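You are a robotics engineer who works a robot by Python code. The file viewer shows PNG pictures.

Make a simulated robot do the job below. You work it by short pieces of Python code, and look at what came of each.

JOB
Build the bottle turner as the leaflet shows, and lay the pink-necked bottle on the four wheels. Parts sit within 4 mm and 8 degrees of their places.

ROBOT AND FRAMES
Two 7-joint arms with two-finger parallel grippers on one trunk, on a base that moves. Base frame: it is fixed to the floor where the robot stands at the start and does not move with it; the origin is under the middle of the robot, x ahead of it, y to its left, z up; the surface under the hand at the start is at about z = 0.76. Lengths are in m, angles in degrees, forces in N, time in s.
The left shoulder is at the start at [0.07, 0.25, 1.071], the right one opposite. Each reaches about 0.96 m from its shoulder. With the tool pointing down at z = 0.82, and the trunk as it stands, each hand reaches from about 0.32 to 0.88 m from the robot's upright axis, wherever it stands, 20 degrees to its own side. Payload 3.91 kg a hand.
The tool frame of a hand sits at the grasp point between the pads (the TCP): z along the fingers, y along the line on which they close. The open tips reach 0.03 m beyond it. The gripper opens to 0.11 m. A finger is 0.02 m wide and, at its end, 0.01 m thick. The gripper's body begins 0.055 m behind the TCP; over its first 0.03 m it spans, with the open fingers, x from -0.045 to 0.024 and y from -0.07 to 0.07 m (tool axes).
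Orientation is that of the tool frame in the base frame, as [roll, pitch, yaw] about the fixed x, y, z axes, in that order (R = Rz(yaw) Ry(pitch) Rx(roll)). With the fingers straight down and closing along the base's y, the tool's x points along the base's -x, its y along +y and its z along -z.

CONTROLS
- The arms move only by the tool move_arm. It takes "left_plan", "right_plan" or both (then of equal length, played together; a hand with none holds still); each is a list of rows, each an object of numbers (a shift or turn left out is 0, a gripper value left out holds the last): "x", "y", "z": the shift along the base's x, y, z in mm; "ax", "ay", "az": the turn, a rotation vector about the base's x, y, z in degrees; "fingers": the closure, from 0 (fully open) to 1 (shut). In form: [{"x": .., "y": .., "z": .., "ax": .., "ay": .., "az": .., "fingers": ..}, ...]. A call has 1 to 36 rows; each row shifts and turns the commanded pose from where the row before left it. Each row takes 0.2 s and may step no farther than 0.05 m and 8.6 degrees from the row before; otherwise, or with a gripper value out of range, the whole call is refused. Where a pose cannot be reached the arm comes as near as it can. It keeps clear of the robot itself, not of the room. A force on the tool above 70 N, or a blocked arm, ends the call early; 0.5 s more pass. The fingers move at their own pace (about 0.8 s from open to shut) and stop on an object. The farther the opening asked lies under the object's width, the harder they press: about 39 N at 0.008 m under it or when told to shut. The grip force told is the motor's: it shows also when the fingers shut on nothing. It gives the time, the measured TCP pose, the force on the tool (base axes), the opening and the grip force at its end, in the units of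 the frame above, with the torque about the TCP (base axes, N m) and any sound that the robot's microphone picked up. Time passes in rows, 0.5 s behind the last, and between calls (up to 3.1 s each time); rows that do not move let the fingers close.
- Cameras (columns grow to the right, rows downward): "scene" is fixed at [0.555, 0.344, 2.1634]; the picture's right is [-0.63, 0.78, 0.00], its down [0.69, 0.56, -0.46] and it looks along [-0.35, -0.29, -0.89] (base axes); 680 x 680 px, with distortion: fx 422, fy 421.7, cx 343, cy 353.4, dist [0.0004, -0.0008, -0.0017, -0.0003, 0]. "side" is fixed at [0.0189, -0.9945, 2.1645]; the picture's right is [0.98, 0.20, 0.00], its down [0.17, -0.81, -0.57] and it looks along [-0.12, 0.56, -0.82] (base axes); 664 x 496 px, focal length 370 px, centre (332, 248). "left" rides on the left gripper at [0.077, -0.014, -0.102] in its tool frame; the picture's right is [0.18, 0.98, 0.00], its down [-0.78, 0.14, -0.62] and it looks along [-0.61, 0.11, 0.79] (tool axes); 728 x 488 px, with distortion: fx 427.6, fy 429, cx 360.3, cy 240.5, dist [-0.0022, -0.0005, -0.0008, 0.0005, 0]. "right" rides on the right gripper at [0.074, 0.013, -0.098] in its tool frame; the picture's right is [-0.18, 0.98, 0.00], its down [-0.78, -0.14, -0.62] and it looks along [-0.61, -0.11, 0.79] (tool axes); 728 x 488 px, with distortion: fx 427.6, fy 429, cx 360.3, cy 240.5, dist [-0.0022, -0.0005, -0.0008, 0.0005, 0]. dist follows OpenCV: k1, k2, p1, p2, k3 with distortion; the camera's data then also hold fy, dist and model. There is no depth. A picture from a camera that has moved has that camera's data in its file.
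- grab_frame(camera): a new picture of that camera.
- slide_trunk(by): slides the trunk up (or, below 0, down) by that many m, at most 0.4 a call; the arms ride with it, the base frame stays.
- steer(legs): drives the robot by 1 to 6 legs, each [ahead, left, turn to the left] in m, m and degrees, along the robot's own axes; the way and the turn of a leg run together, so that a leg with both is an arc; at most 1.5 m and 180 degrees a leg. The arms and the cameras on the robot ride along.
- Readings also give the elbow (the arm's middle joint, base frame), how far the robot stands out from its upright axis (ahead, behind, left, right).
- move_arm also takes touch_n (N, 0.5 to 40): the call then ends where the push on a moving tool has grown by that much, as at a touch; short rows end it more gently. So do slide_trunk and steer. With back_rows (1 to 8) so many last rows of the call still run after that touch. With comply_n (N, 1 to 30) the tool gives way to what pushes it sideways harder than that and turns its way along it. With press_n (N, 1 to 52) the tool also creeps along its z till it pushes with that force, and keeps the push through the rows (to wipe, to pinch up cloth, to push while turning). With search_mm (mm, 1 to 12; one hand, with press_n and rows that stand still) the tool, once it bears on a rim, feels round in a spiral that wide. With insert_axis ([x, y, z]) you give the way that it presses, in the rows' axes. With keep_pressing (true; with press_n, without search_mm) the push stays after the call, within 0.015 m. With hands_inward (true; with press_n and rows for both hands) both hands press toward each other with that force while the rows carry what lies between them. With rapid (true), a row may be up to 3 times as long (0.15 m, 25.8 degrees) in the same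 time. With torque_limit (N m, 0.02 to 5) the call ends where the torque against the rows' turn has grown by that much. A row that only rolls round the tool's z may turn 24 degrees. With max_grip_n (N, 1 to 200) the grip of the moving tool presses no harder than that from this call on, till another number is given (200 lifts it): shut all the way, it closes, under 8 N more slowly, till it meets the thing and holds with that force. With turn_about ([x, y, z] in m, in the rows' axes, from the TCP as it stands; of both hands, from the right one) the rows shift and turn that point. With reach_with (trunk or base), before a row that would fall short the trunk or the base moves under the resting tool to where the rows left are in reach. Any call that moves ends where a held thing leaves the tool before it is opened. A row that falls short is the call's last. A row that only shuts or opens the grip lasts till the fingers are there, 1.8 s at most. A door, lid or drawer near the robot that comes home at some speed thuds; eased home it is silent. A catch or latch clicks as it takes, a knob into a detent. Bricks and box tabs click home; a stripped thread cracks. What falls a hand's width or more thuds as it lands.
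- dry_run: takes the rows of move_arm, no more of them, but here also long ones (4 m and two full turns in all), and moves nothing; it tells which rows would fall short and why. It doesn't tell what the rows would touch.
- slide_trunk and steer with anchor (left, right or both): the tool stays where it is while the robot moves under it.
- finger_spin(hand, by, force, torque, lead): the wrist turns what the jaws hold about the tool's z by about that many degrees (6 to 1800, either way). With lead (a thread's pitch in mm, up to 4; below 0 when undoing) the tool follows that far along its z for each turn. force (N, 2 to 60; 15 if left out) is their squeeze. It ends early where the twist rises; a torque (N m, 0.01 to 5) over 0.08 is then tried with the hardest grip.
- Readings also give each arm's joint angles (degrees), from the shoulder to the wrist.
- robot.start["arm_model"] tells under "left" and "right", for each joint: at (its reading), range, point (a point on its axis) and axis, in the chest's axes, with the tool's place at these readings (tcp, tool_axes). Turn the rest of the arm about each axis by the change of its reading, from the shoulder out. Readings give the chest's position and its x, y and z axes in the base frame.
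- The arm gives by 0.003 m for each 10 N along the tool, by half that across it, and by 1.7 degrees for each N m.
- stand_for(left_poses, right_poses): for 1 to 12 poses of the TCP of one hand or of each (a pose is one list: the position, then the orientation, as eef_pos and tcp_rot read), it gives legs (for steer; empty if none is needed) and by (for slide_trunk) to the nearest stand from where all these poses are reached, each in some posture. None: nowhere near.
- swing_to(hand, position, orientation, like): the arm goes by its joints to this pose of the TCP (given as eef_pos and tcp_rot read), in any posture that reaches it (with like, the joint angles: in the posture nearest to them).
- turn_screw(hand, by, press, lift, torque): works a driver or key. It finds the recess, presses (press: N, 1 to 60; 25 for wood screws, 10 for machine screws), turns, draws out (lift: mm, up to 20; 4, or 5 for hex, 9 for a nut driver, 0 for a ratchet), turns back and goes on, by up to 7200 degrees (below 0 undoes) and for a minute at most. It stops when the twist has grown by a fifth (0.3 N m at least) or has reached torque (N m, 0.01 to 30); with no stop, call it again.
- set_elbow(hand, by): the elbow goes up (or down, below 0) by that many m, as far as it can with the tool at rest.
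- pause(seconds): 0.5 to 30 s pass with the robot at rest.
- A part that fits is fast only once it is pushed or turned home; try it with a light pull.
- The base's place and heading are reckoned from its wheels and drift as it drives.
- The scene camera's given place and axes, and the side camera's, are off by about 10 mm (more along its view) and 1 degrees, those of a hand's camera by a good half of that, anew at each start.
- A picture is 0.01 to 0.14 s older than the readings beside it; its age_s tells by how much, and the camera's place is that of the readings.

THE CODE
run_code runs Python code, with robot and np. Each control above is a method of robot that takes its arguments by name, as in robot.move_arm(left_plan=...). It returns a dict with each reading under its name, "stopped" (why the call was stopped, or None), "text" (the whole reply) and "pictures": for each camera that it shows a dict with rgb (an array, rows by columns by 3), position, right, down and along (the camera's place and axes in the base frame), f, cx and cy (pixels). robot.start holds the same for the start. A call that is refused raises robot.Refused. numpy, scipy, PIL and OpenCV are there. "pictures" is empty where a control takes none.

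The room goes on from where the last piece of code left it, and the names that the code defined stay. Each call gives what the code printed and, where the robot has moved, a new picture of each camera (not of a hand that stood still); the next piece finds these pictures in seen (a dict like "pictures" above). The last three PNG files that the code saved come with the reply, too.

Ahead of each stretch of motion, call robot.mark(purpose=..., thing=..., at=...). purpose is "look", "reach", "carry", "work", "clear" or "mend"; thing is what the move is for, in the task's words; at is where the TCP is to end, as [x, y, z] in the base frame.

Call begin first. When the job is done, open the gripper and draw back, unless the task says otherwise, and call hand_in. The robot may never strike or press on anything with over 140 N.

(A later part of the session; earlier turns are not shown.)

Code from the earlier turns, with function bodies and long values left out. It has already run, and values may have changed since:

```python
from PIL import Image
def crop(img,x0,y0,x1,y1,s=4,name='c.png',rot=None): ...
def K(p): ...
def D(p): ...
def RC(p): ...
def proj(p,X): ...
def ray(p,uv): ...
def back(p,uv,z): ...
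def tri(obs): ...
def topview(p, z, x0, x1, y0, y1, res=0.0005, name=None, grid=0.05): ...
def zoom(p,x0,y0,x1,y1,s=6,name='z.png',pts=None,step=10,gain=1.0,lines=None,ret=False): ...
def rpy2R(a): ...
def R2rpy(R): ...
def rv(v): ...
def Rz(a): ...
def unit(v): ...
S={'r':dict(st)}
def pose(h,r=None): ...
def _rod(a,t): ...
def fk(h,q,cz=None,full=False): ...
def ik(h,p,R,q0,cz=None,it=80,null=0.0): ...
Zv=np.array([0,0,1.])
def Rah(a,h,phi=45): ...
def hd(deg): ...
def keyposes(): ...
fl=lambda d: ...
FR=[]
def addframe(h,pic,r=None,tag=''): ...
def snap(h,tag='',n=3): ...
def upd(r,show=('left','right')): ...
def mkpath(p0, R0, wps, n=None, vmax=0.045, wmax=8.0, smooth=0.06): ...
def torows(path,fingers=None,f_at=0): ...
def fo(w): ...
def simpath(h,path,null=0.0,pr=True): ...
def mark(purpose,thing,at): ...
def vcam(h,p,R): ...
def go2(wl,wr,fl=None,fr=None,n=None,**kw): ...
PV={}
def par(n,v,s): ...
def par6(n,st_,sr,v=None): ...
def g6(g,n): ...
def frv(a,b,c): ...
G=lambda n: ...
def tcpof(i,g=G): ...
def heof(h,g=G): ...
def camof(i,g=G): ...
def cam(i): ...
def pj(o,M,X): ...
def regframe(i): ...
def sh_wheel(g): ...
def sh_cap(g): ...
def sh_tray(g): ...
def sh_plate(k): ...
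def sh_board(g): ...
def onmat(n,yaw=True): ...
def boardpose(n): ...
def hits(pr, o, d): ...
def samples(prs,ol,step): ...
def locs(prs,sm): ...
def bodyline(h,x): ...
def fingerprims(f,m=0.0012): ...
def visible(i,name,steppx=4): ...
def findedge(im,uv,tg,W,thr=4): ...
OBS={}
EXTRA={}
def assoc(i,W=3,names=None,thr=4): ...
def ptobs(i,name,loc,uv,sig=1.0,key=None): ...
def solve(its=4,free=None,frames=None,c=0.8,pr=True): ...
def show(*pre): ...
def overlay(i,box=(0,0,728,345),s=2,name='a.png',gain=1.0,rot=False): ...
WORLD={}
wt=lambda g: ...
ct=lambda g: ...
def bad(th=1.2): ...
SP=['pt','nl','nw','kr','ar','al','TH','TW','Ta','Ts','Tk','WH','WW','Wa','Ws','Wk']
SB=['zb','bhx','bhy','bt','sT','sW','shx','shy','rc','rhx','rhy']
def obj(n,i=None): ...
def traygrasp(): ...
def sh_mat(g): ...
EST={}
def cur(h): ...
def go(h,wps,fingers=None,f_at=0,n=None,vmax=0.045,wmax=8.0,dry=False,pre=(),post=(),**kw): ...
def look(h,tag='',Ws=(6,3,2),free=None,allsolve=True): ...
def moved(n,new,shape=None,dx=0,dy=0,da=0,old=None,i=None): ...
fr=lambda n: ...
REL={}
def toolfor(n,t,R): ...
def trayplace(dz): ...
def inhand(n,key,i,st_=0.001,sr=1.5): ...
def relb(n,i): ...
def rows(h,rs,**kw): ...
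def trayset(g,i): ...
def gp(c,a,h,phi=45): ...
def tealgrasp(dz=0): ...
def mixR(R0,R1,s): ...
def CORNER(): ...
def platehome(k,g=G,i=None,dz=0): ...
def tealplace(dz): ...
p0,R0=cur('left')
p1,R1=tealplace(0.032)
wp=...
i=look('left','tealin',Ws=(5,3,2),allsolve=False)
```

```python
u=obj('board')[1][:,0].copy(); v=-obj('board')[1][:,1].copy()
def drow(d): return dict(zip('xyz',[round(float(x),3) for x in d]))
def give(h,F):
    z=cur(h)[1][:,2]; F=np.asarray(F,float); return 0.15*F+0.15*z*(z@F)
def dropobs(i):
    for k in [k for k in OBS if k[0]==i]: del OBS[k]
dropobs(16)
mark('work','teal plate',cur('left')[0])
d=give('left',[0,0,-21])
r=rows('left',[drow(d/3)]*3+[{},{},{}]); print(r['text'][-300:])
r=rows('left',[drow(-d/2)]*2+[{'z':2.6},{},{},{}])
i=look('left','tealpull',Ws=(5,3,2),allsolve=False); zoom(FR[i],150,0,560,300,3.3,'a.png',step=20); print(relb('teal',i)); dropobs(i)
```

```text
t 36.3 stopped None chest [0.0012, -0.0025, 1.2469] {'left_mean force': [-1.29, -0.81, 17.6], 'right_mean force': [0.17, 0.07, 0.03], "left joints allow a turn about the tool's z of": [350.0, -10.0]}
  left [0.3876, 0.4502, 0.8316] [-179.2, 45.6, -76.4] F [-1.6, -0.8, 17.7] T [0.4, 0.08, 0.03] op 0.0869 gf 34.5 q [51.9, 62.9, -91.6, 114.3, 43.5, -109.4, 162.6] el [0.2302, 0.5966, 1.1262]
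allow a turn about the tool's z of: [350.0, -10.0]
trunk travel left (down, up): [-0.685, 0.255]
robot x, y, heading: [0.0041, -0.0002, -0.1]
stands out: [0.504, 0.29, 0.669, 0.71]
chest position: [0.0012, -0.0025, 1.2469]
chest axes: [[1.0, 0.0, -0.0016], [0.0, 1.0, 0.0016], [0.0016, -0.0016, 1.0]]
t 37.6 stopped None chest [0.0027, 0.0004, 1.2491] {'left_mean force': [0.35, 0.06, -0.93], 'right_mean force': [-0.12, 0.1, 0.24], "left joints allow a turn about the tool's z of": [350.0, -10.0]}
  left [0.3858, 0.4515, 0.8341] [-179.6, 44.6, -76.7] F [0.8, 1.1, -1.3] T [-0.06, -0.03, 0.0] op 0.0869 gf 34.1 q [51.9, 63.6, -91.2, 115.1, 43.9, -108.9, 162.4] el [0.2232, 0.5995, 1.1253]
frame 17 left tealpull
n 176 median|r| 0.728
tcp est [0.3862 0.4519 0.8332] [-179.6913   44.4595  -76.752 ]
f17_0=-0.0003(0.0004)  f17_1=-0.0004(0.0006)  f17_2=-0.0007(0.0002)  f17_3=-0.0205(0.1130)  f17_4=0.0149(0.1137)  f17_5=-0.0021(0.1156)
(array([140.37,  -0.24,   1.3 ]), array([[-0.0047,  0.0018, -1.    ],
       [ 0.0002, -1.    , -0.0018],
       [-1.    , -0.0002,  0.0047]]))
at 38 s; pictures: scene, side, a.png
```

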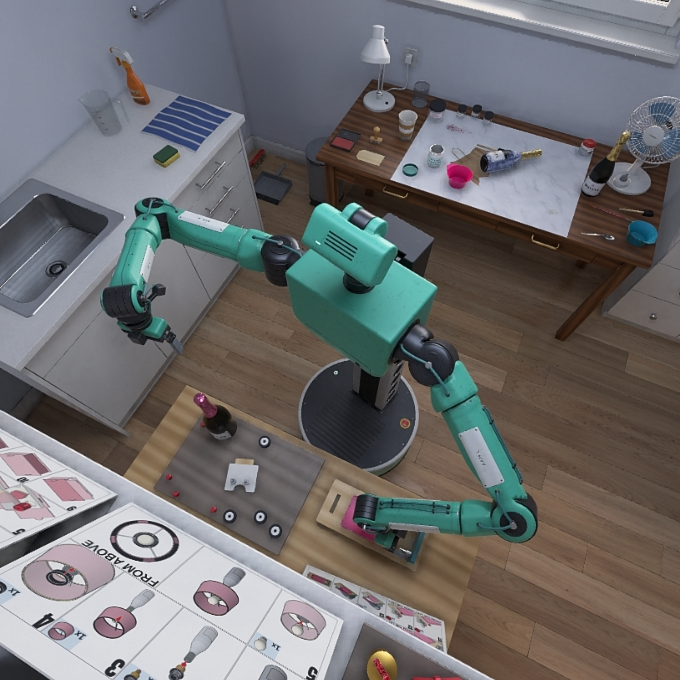

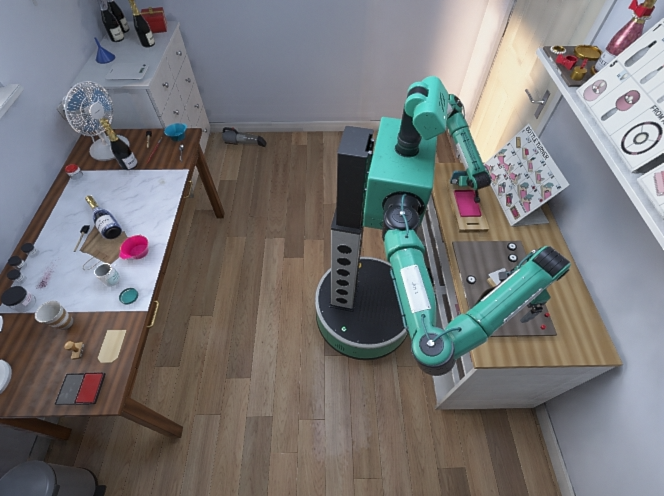

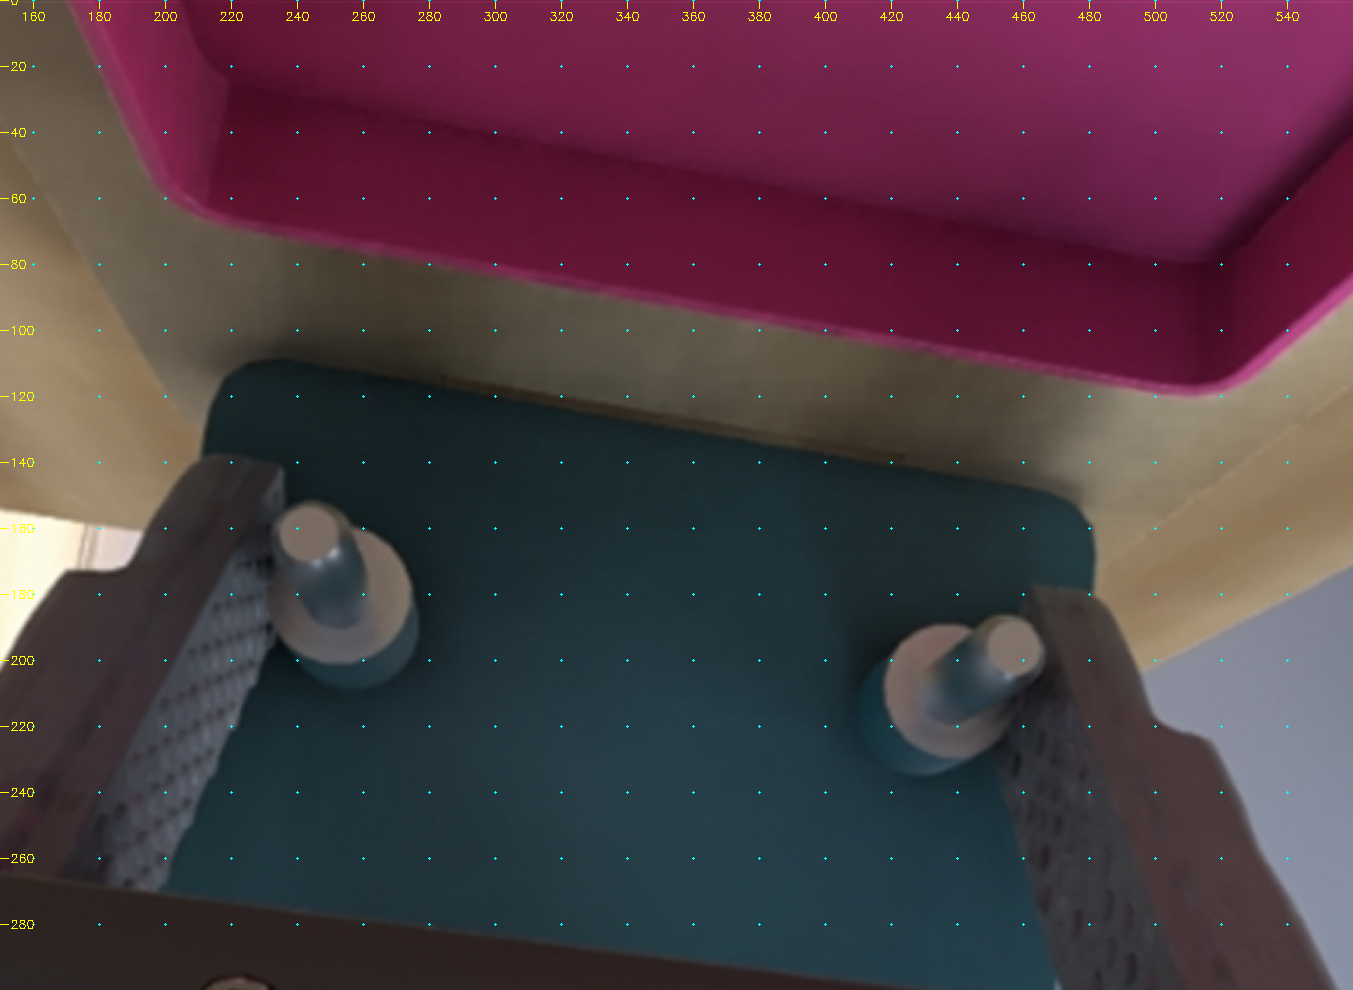

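```python
def prow(d,a=(0,0,0)): return dict(zip(('x','y','z','ax','ay','az'),[round(float(x),3) for x in np.r_[d,a]]))
d=np.array([0,0,-12.5])+4.0*u; a=-1.2*v
r=rows('left',[{'z':-1.3}]+[prow(d/6,a/6)]*6+[{},{},{}])
i=snap('left','tealpress'); regframe(i); zoom(FR[i],150,0,560,300,3.3,'a.png',step=20)
print([l for l in r['text'].split('\n') if 'sound' in l or 'click' in l or 'heard' in l])
```

```text
t 39.7 stopped None chest [0.0029, -0.003, 1.2482] {'left_mean force': [-1.14, -5.08, 20.31], 'right_mean force': [-0.04, -0.14, 0.03], "left joints allow a turn about the tool's z of": [350.0, -10.0]}
  left [0.3859, 0.4521, 0.828] [-179.7, 44.5, -76.6] F [-0.3, -4.9, 19.2] T [0.32, 0.03, 0.06] op 0.0868 gf 34.2 q [51.2, 63.2, -91.1, 113.9, 43.6, -108.1, 162.1] el [0.2229, 0.5969, 1.1238]
frame 18 left tealpress
[]
at 40 s; pictures: scene, left, side, a.png
```

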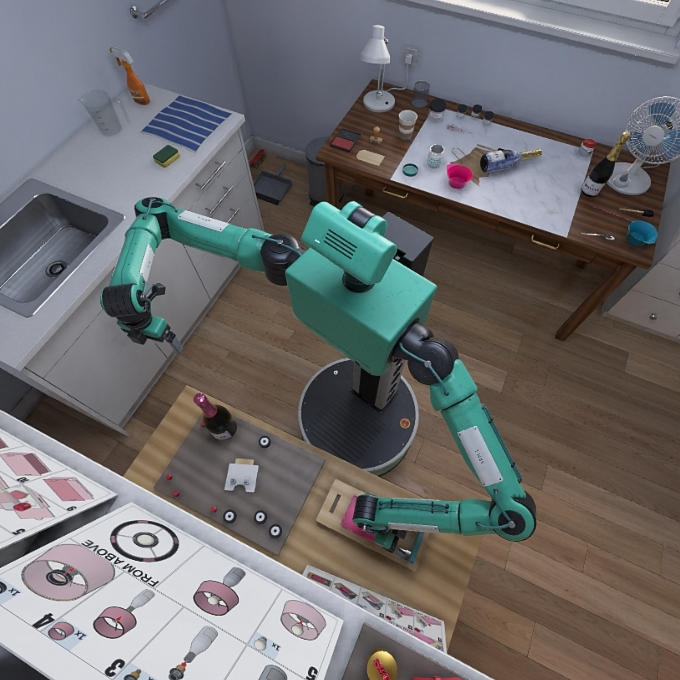

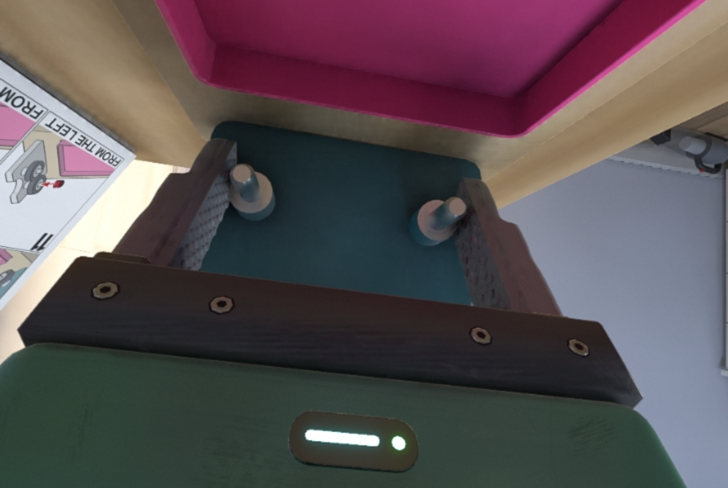

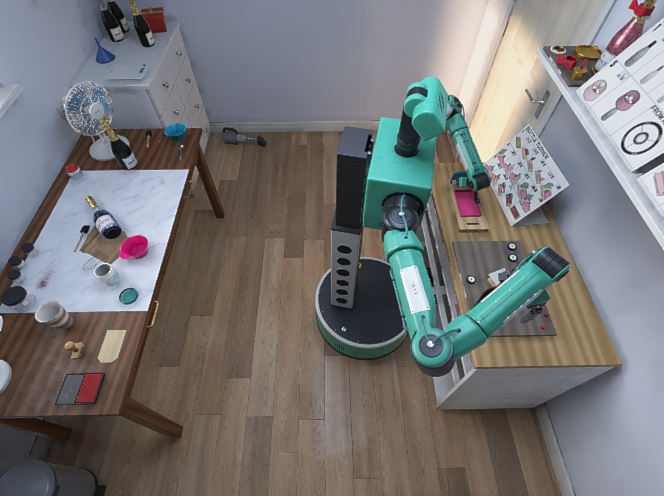

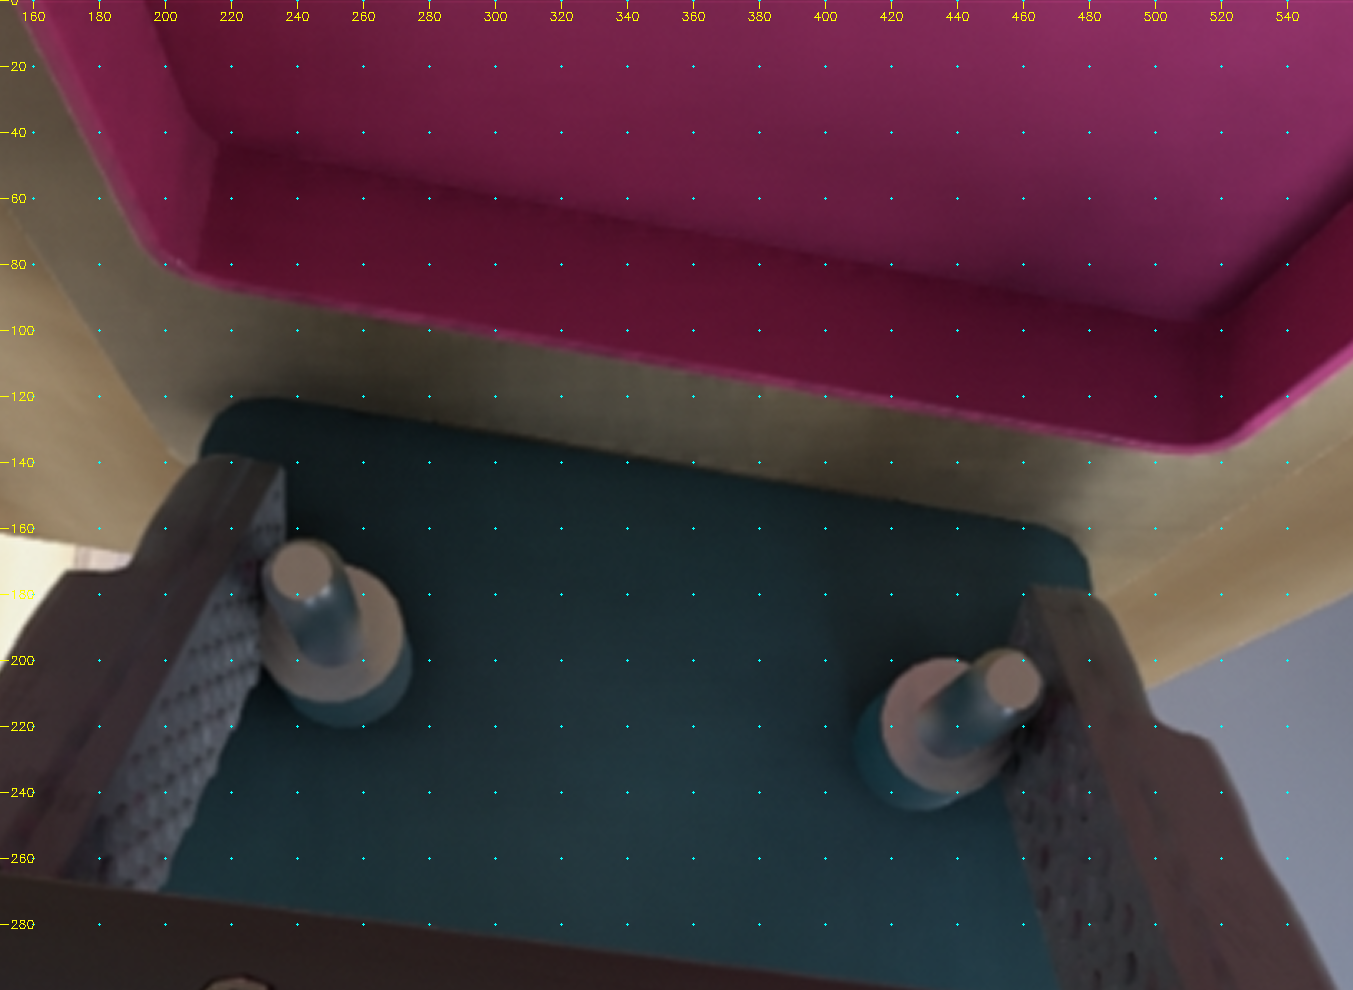

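```python
d2=np.array([0,0,8.2])-4.0*u
r=rows('left',[prow(d2/3,-a/3)]*3+[{'z':1.0},{},{},{}])
i=snap('left','tealpull2'); regframe(i); zoom(FR[i],150,0,560,300,3.3,'a.png',step=20,gain=1.5)
```

```text
t 41.2 stopped None chest [0.0037, -0.0005, 1.2491] {'left_mean force': [0.65, -0.27, -1.21], 'right_mean force': [0.05, -0.01, -0.01], "left joints allow a turn about the tool's z of": [350.0, -10.0]}
  left [0.3872, 0.4516, 0.8292] [-179.8, 44.8, -76.9] F [0.4, 0.6, -0.9] T [-0.04, -0.06, -0.05] op 0.0868 gf 34.0 q [51.3, 63.1, -90.9, 114.4, 43.6, -108.9, 162.3] el [0.226, 0.5971, 1.1244]
frame 19 left tealpull2
at 41 s; pictures: scene, side, a.png
```

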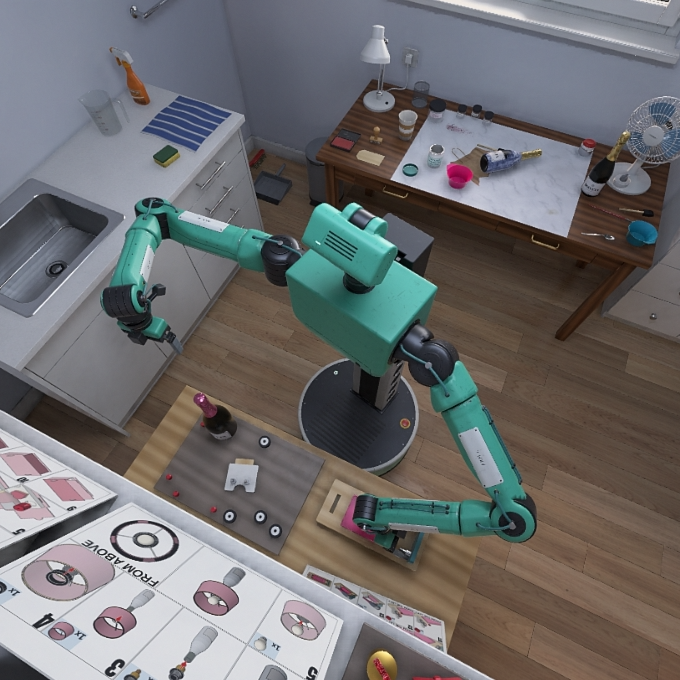

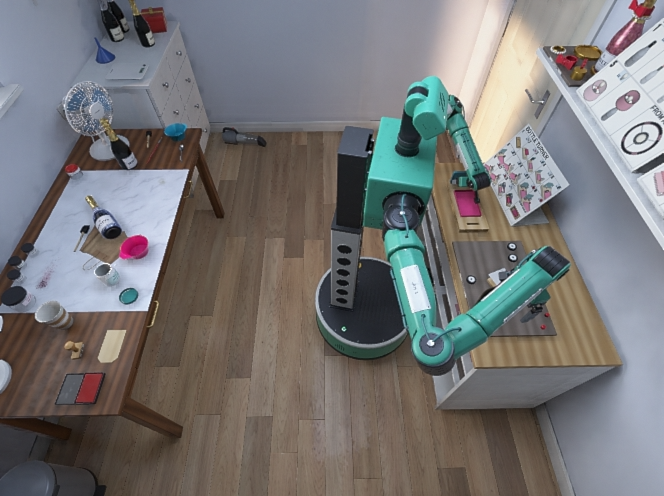

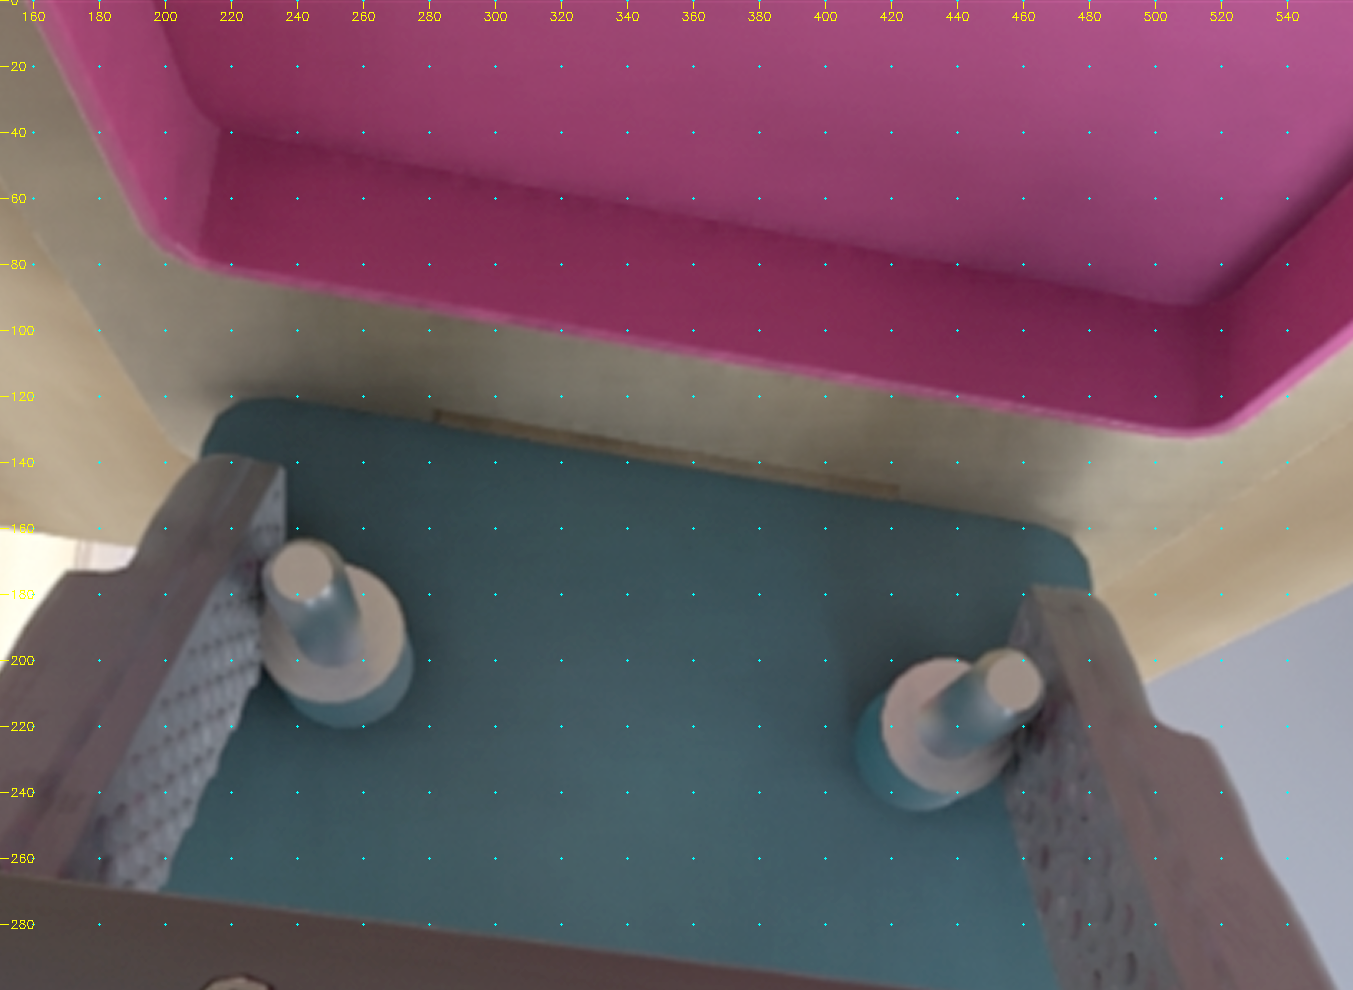

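```python
Image.fromarray(np.vstack([zoom(FR[k],250,100,460,165,6,None,step=20,ret=True,gain=1.8) for k in(16,18,19)])).save('a.png')
```

```text
at 41 s; pictures: a.png
```

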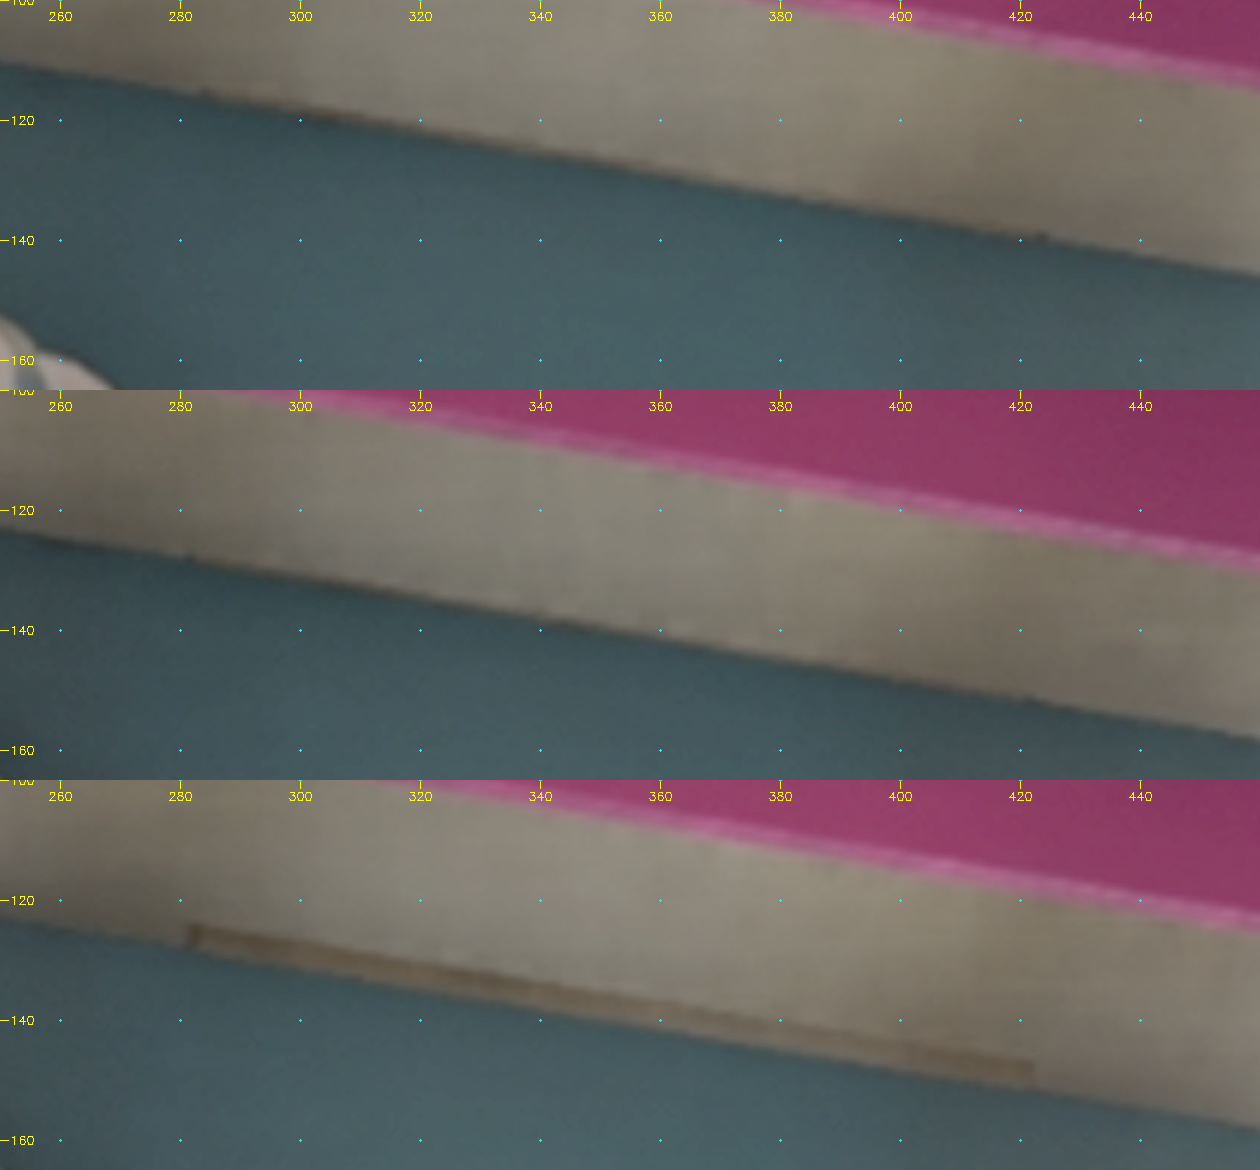

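```python
mark('work','teal plate',cur('left')[0])
r=rows('left',[{'z':4},{'z':7},{'z':7},{'z':4},{},{'z':-3},{'z':-3}])
r=rows('left',[{'z':-4}]*4+[{'z':-1.3}]+[prow((np.array([0,0,-5.5])+1.4*u)/3,-0.15*v)]*3+[{},{},{}],touch_n=19)
if r['stopped'] is None:
    r=rows('left',[prow(-(np.array([0,0,-5.5])+1.4*u)/3,0.15*v)]*3+[{'z':0.6},{},{},{}])
i=snap('left','tealpull3'); regframe(i); zoom(FR[i],150,0,560,300,3.3,'a.png',step=20,gain=1.5)
```

```text
t 43.0 stopped None chest [0.0035, -0.0003, 1.2501] {"left joints allow a turn about the tool's z of": [350.0, -10.0]}
  left [0.3866, 0.4514, 0.8443] [180.0, 44.8, -76.8] F [-0.2, -0.2, -1.0] T [-0.05, 0.03, 0.0] op 0.0868 gf 34.1 q [53.0, 64.1, -91.2, 116.0, 44.9, -110.0, 162.1] el [0.2238, 0.6011, 1.1346]
t 45.4 stopped None chest [0.003, -0.0013, 1.2492] {'left_mean force': [1.47, -4.59, 4.51], 'right_mean force': [-0.28, 0.26, -0.04], "left joints allow a turn about the tool's z of": [350.0, -10.0]}
  left [0.3868, 0.4516, 0.825] [-179.3, 44.4, -76.9] F [0.7, -3.9, 3.7] T [0.12, -0.02, -0.01] op 0.0869 gf 34.1 q [51.2, 63.0, -91.5, 114.0, 43.0, -107.7, 162.4] el [0.2266, 0.5965, 1.1282]
t 46.9 stopped None chest [0.0036, -0.0004, 1.2509] {'left_mean force': [0.08, -0.06, -1.48], 'right_mean force': [0.09, 0.38, 0.2], "left joints allow a turn about the tool's z of": [350.0, -10.0]}
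  left [0.3871, 0.4526, 0.8292] [-180.0, 44.6, -76.8] F [0.4, 0.7, -1.3] T [-0.02, -0.01, 0.0] op 0.0869 gf 34.2 q [51.3, 63.1, -91.2, 114.2, 43.7, -108.4, 162.3] el [0.2223, 0.5985, 1.1245]
frame 20 left tealpull3
at 47 s; pictures: scene, side, a.png
```

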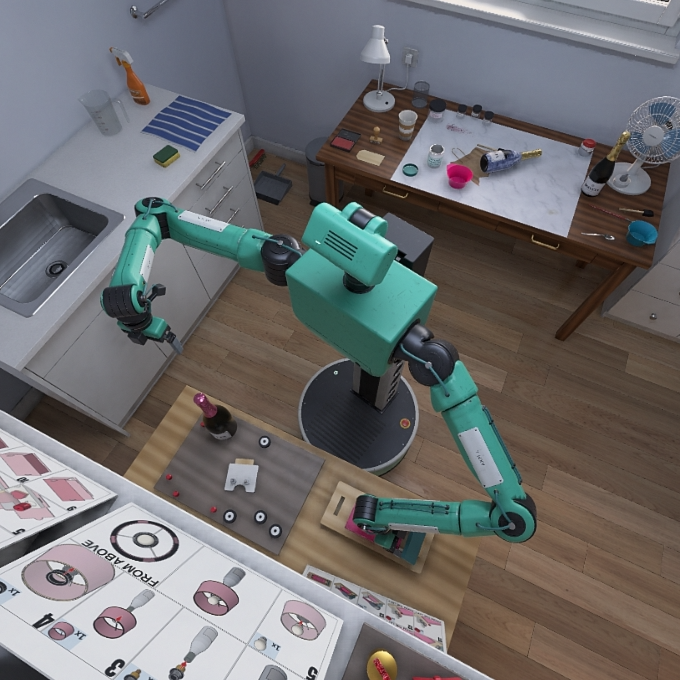

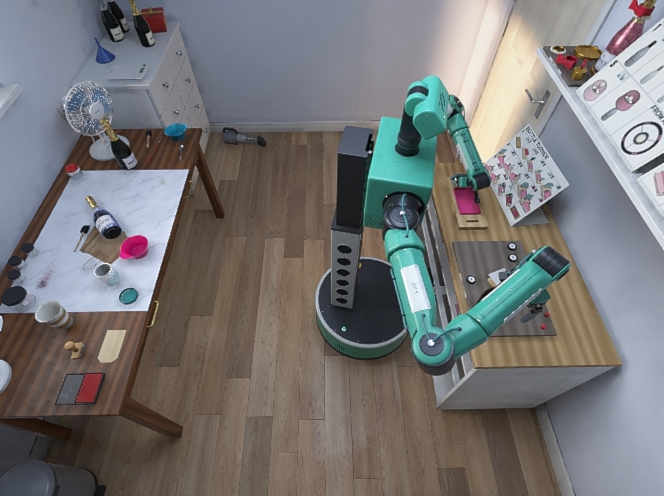

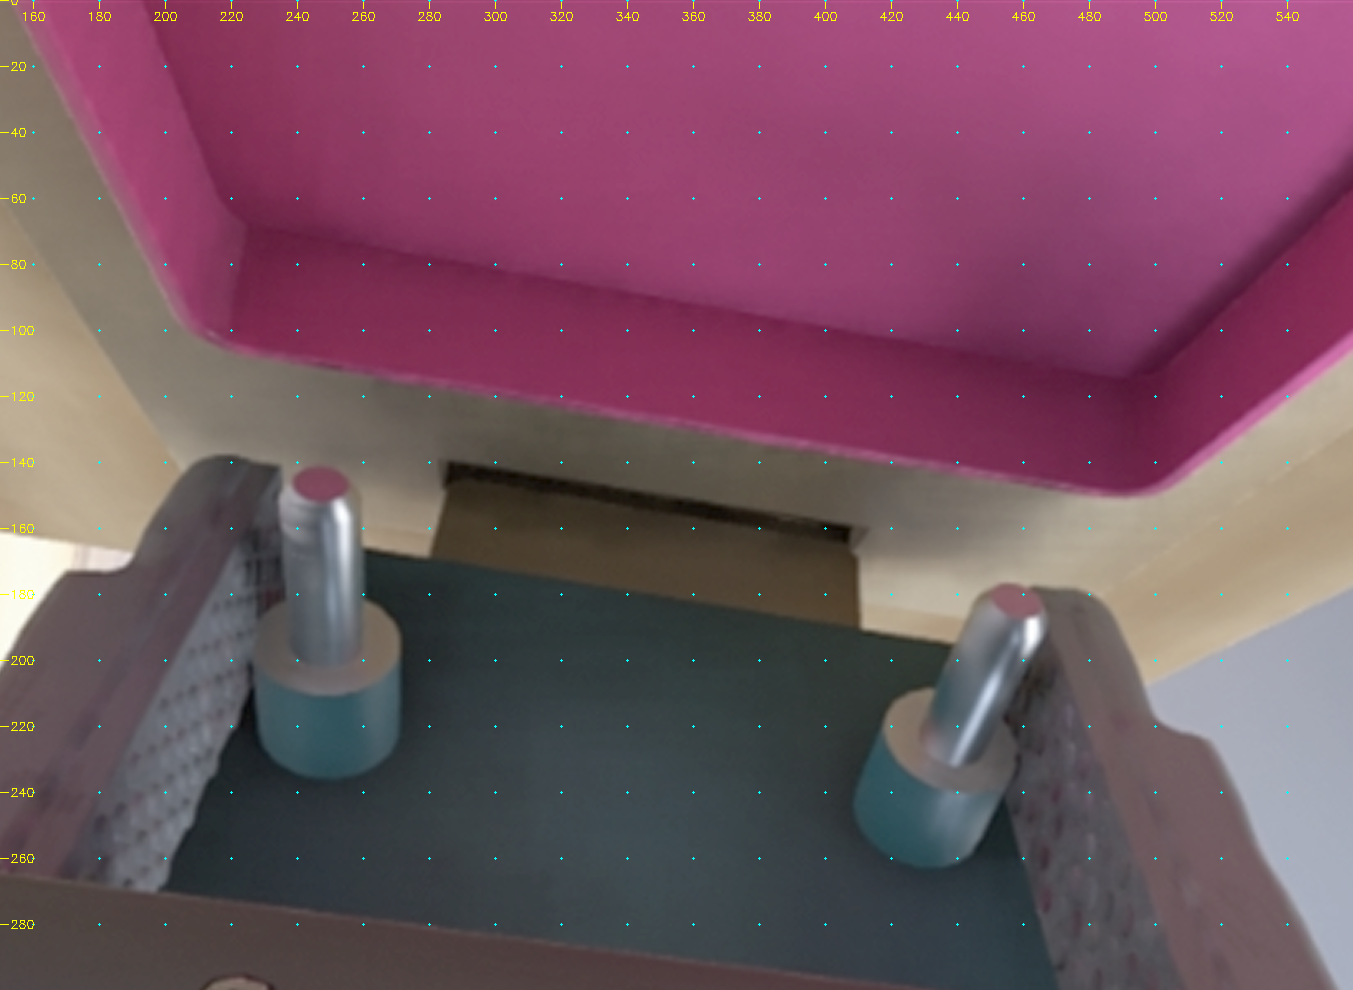

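```python
def boardmoved(new,old,du=0,s=0.02,sa=3,i=None):
    par(new+'x',G(old+'x')+du*u[0],s); par(new+'y',G(old+'y')+du*u[1],s); par(new+'yaw',G(old+'yaw'),sa); WORLD['board']=(sh_board,boardpose(new)); S['B']=new
    if i is not None: FR[i]['objs']['board']=WORLD['board']
boardmoved('B1','B0',0.018,i=20)
# tray as a landmark on the board: only its top silhouette
def sh_trayT(g): return [('B',0,0,g('thx'),g('thy'),0,g('th'),0.009,'T')]
par6('sTray',[0.0006,0.0005,0.002],[0.1,0.1,0.3]); PV['sTray2']=-0.001
WORLD['tray']=(sh_trayT,trayset); WORLD.pop('_tray')
for k in (12,15,16,17,18,19,20): FR[k]['objs'].pop('_tray'); FR[k]['objs']['tray']=WORLD['tray']
for k in(12,15):
    for W in(2.5,2): assoc(k,W,['tray']); solve(2,free=lambda n:n.startswith('sTray'),pr=False)
show('sTray')
def freehand(n,key,i,t0,R0,c0,st_=0.005,sr=8):
    par6(key,st_,sr)
    def rel(g):
        dt,dR=g6(g,key); return c0+dR@(t0-c0)+dt,dR@R0
    def pl(g,k):
        p,Q=tcpof(k,g); t,R=rel(g); return p+Q@t,Q@R
    WORLD[n]=(WORLD[n][0],pl); REL[n]=rel; FR[i]['objs'][n]=WORLD[n]
t0,R0_=REL['teal'](G)
freehand('teal','hTeal2_',20,t0,R0_,np.array([-0.003,0,0.023]),0.006,[3,30,3])
for s,uv,uv2,uv3 in[(1,(247,146.5),(249,195.5),(249.3,221.5)),(-1,(458,182),(437.8,224),(428,249))]:
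    ptobs(20,'teal',lambda g,s=s:[-g('Ta'),s*g('Ts'),g('pt')+g('Tk')+g('al')+0.001],np.array(uv),key=('a',s))
    ptobs(20,'teal',lambda g,s=s:[-g('Ta'),s*g('Ts'),g('pt')+g('Tk')],np.array(uv2),key=('b',s))
for s,uv in[(1,(280,168.5)),(-1,(411,190.5))]: ptobs(20,'teal',lambda g,s=s:[0,s*g('nw'),g('pt')],np.array(uv),key=('c',s))
for s,uv in[(-1,(283,139.3)),(1,(413,160))]: ptobs(20,'board',lambda g,s=s:[g('sT')-g('shx'),s*g('shy'),0],np.array(uv),key=('c',s))
fr=lambda n:n.startswith(('f20_','hTeal2_','B1'))
solve(5,free=fr,frames=[20]); bad(1.5)
for W in(3,2,2): assoc(20,W); solve(3,free=fr,frames=[20])
show('hTeal2_','B0','B1','f20_'); print(relb('teal',20))
overlay(20,gain=1.4); overlay(15,name='b.png')
sc=snap('scene'); sd=snap('side')
a=zoom(sd,440,165,500,235,10,None,ret=True); b=zoom(sc,345,480,445,580,7,None,ret=True)
Image.fromarray(np.hstack([a,b])).save('c.png')
```

```text
sTray0=0.0002(0.0005)  sTray1=-0.0003(0.0001)  sTray2=-0.0002(0.0003)  sTray3=-0.0070(0.0960)  sTray4=-0.0031(0.0964)  sTray5=-0.1204(0.1227)
(7, 'tool', 'a') [-1.5628  0.3682]
(20, 'teal', ('b', 1)) [-0.1962 -1.9689]
n 293 median|r| 0.278
n 284 median|r| 0.229
n 283 median|r| 0.206
hTeal2_0=-0.0044(0.0001)  hTeal2_1=-0.0001(0.0000)  hTeal2_2=-0.0083(0.0001)  hTeal2_3=-0.2103(0.1379)  hTeal2_4=-32.1904(0.1333)  hTeal2_5=0.4850(0.0844)
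B0x=0.4091(0.0000)  B0y=0.3535(0.0000)  B0yaw=103.1780(0.0000)
B1x=0.4067(0.0009)  B1y=0.3713(0.0010)  B1yaw=103.4924(0.1550)
f20_0=-0.0000(0.0009)  f20_1=-0.0000(0.0009)  f20_2=-0.0003(0.0001)  f20_3=-0.0200(0.0718)  f20_4=-0.0448(0.0917)  f20_5=-0.0006(0.1199)
(array([134.83,   0.68,  21.55]), array([[ 0.5295,  0.0001, -0.8483],
       [ 0.0087, -0.9999,  0.0053],
       [-0.8483, -0.0102, -0.5294]]))
at 47 s; pictures: a.png, b.png, c.png
```

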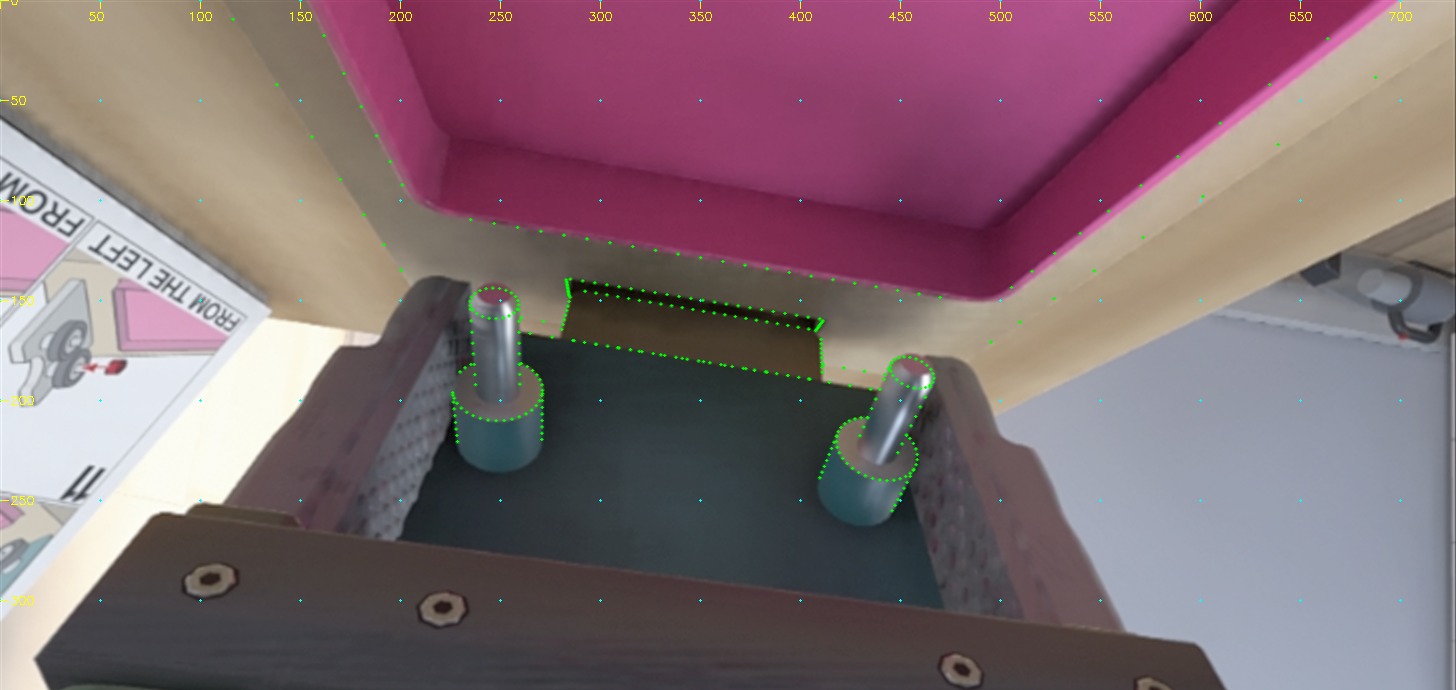

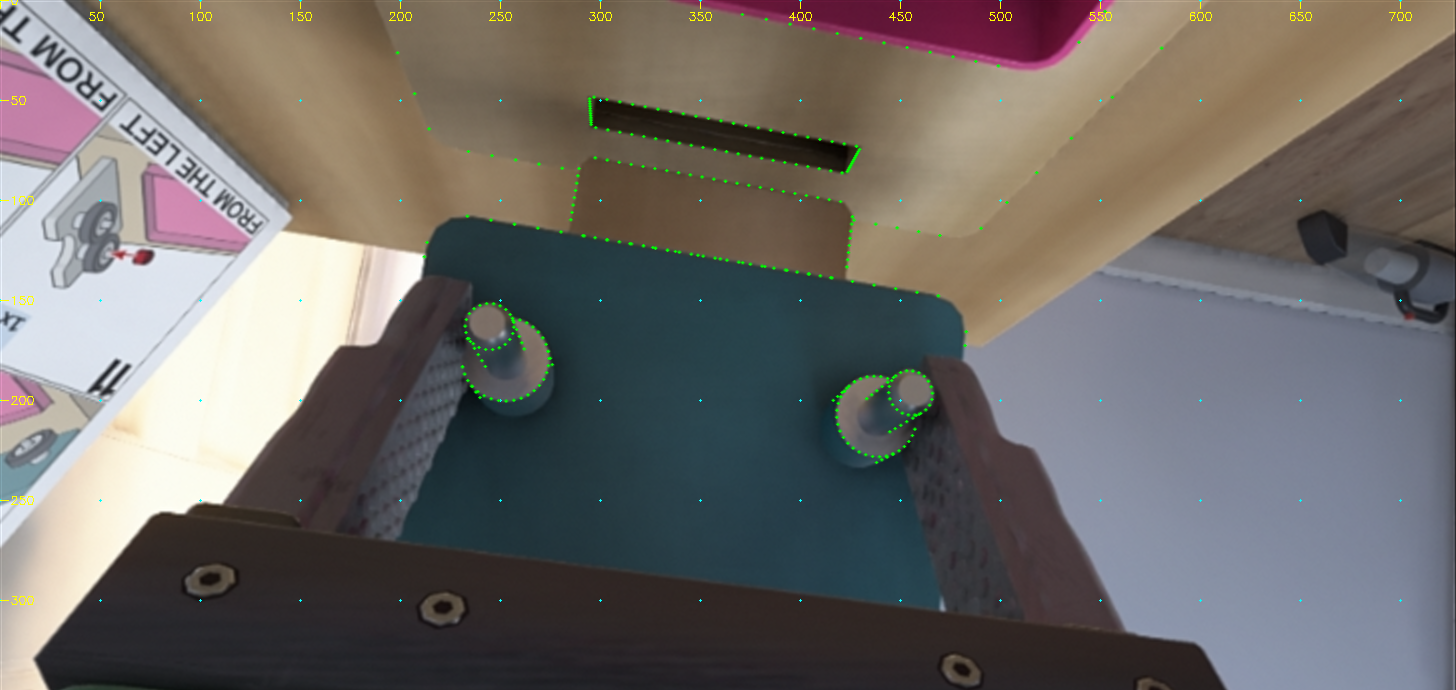

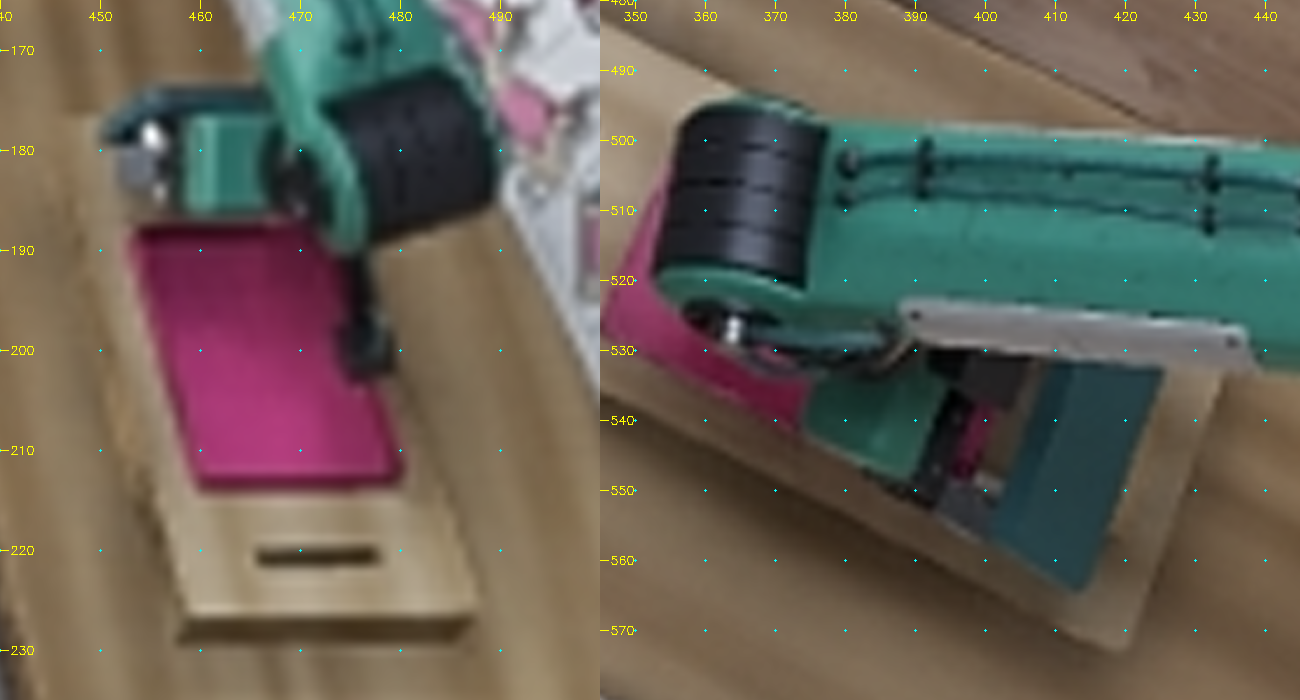

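```python
for k in [k for k in EXTRA if k[0]==20]: del EXTRA[k]
EST['left']=tcpof(20)
u=obj('board')[1][:,0].copy(); v=-obj('board')[1][:,1].copy()
p0,R0=cur('left'); p1,R1=tealplace(0.029); print(p1,R2rpy(R1))
tp,Rp=obj('teal',20); th_,Rh_=platehome('T',dz=0.029)
wp=[toolfor('teal',tp+[0,0,0.007],Rp)+(6,)]+[toolfor('teal',(tp+[0,0,0.007])*(1-s)+th_*s,mixR(Rp,Rh_,s)) for s in(0.25,0.5,0.75,1)]
mark('mend','teal plate',tealplace(0)[0])
go('left',wp,wmax=6)
t0,R0_=REL['teal'](G); inhand('teal','hTeal3_',20)
i=look('left','tealabove2',Ws=(8,5,3,2),free=('hTeal3_','B1')); overlay(i,(150,0,560,300),3.3,gain=1.4); show('hTeal3_','B1'); print(relb('teal',i))
```

```text
[0.3809 0.4779 0.8592] [-179.341    12.5352  -76.2941]
t 49.0 stopped None chest [0.0032, -0.0, 1.2509] {"left joints allow a turn about the tool's z of": [320.0, -20.0]}
  left [0.3821, 0.4776, 0.8592] [-178.8, 12.9, -76.4] F [0.0, -0.1, -1.3] T [-0.02, 0.0, -0.02] op 0.0869 gf 35.0 q [50.1, 82.8, -82.5, 120.3, 59.5, -75.4, 148.6] el [0.1263, 0.6429, 1.2068]
  off target mm [ 1.2 -0.3 -0. ] deg [ 0.48 -0.43 -0.22]
frame 21 left tealabove2
n 263 median|r| 0.161
n 5052 median|r| 0.154
n 5052 median|r| 0.153
tcp est [0.3814 0.4787 0.8588] [-178.811    12.8905  -76.3194]
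f21_0=-0.0000(0.0007)  f21_1=0.0010(0.0007)  f21_2=-0.0003(0.0004)  f21_3=0.0188(0.1149)  f21_4=0.0000(0.1127)  f21_5=0.0377(0.1044)
hTeal3_0=0.0000(0.0001)  hTeal3_1=0.0000(0.0001)  hTeal3_2=-0.0000(0.0002)  hTeal3_3=0.0591(0.2147)  hTeal3_4=0.0762(0.1584)  hTeal3_5=0.0429(0.1493)
B1x=0.4066(0.0007)  B1y=0.3701(0.0008)  B1yaw=103.3733(0.1382)
(array([143.26,  -1.29,  28.6 ]), array([[ 0.0038, -0.0016, -1.    ],
       [-0.0102, -0.9999,  0.0015],
       [-0.9999,  0.0102, -0.0039]]))
at 49 s; pictures: scene, left, side, a.png
```

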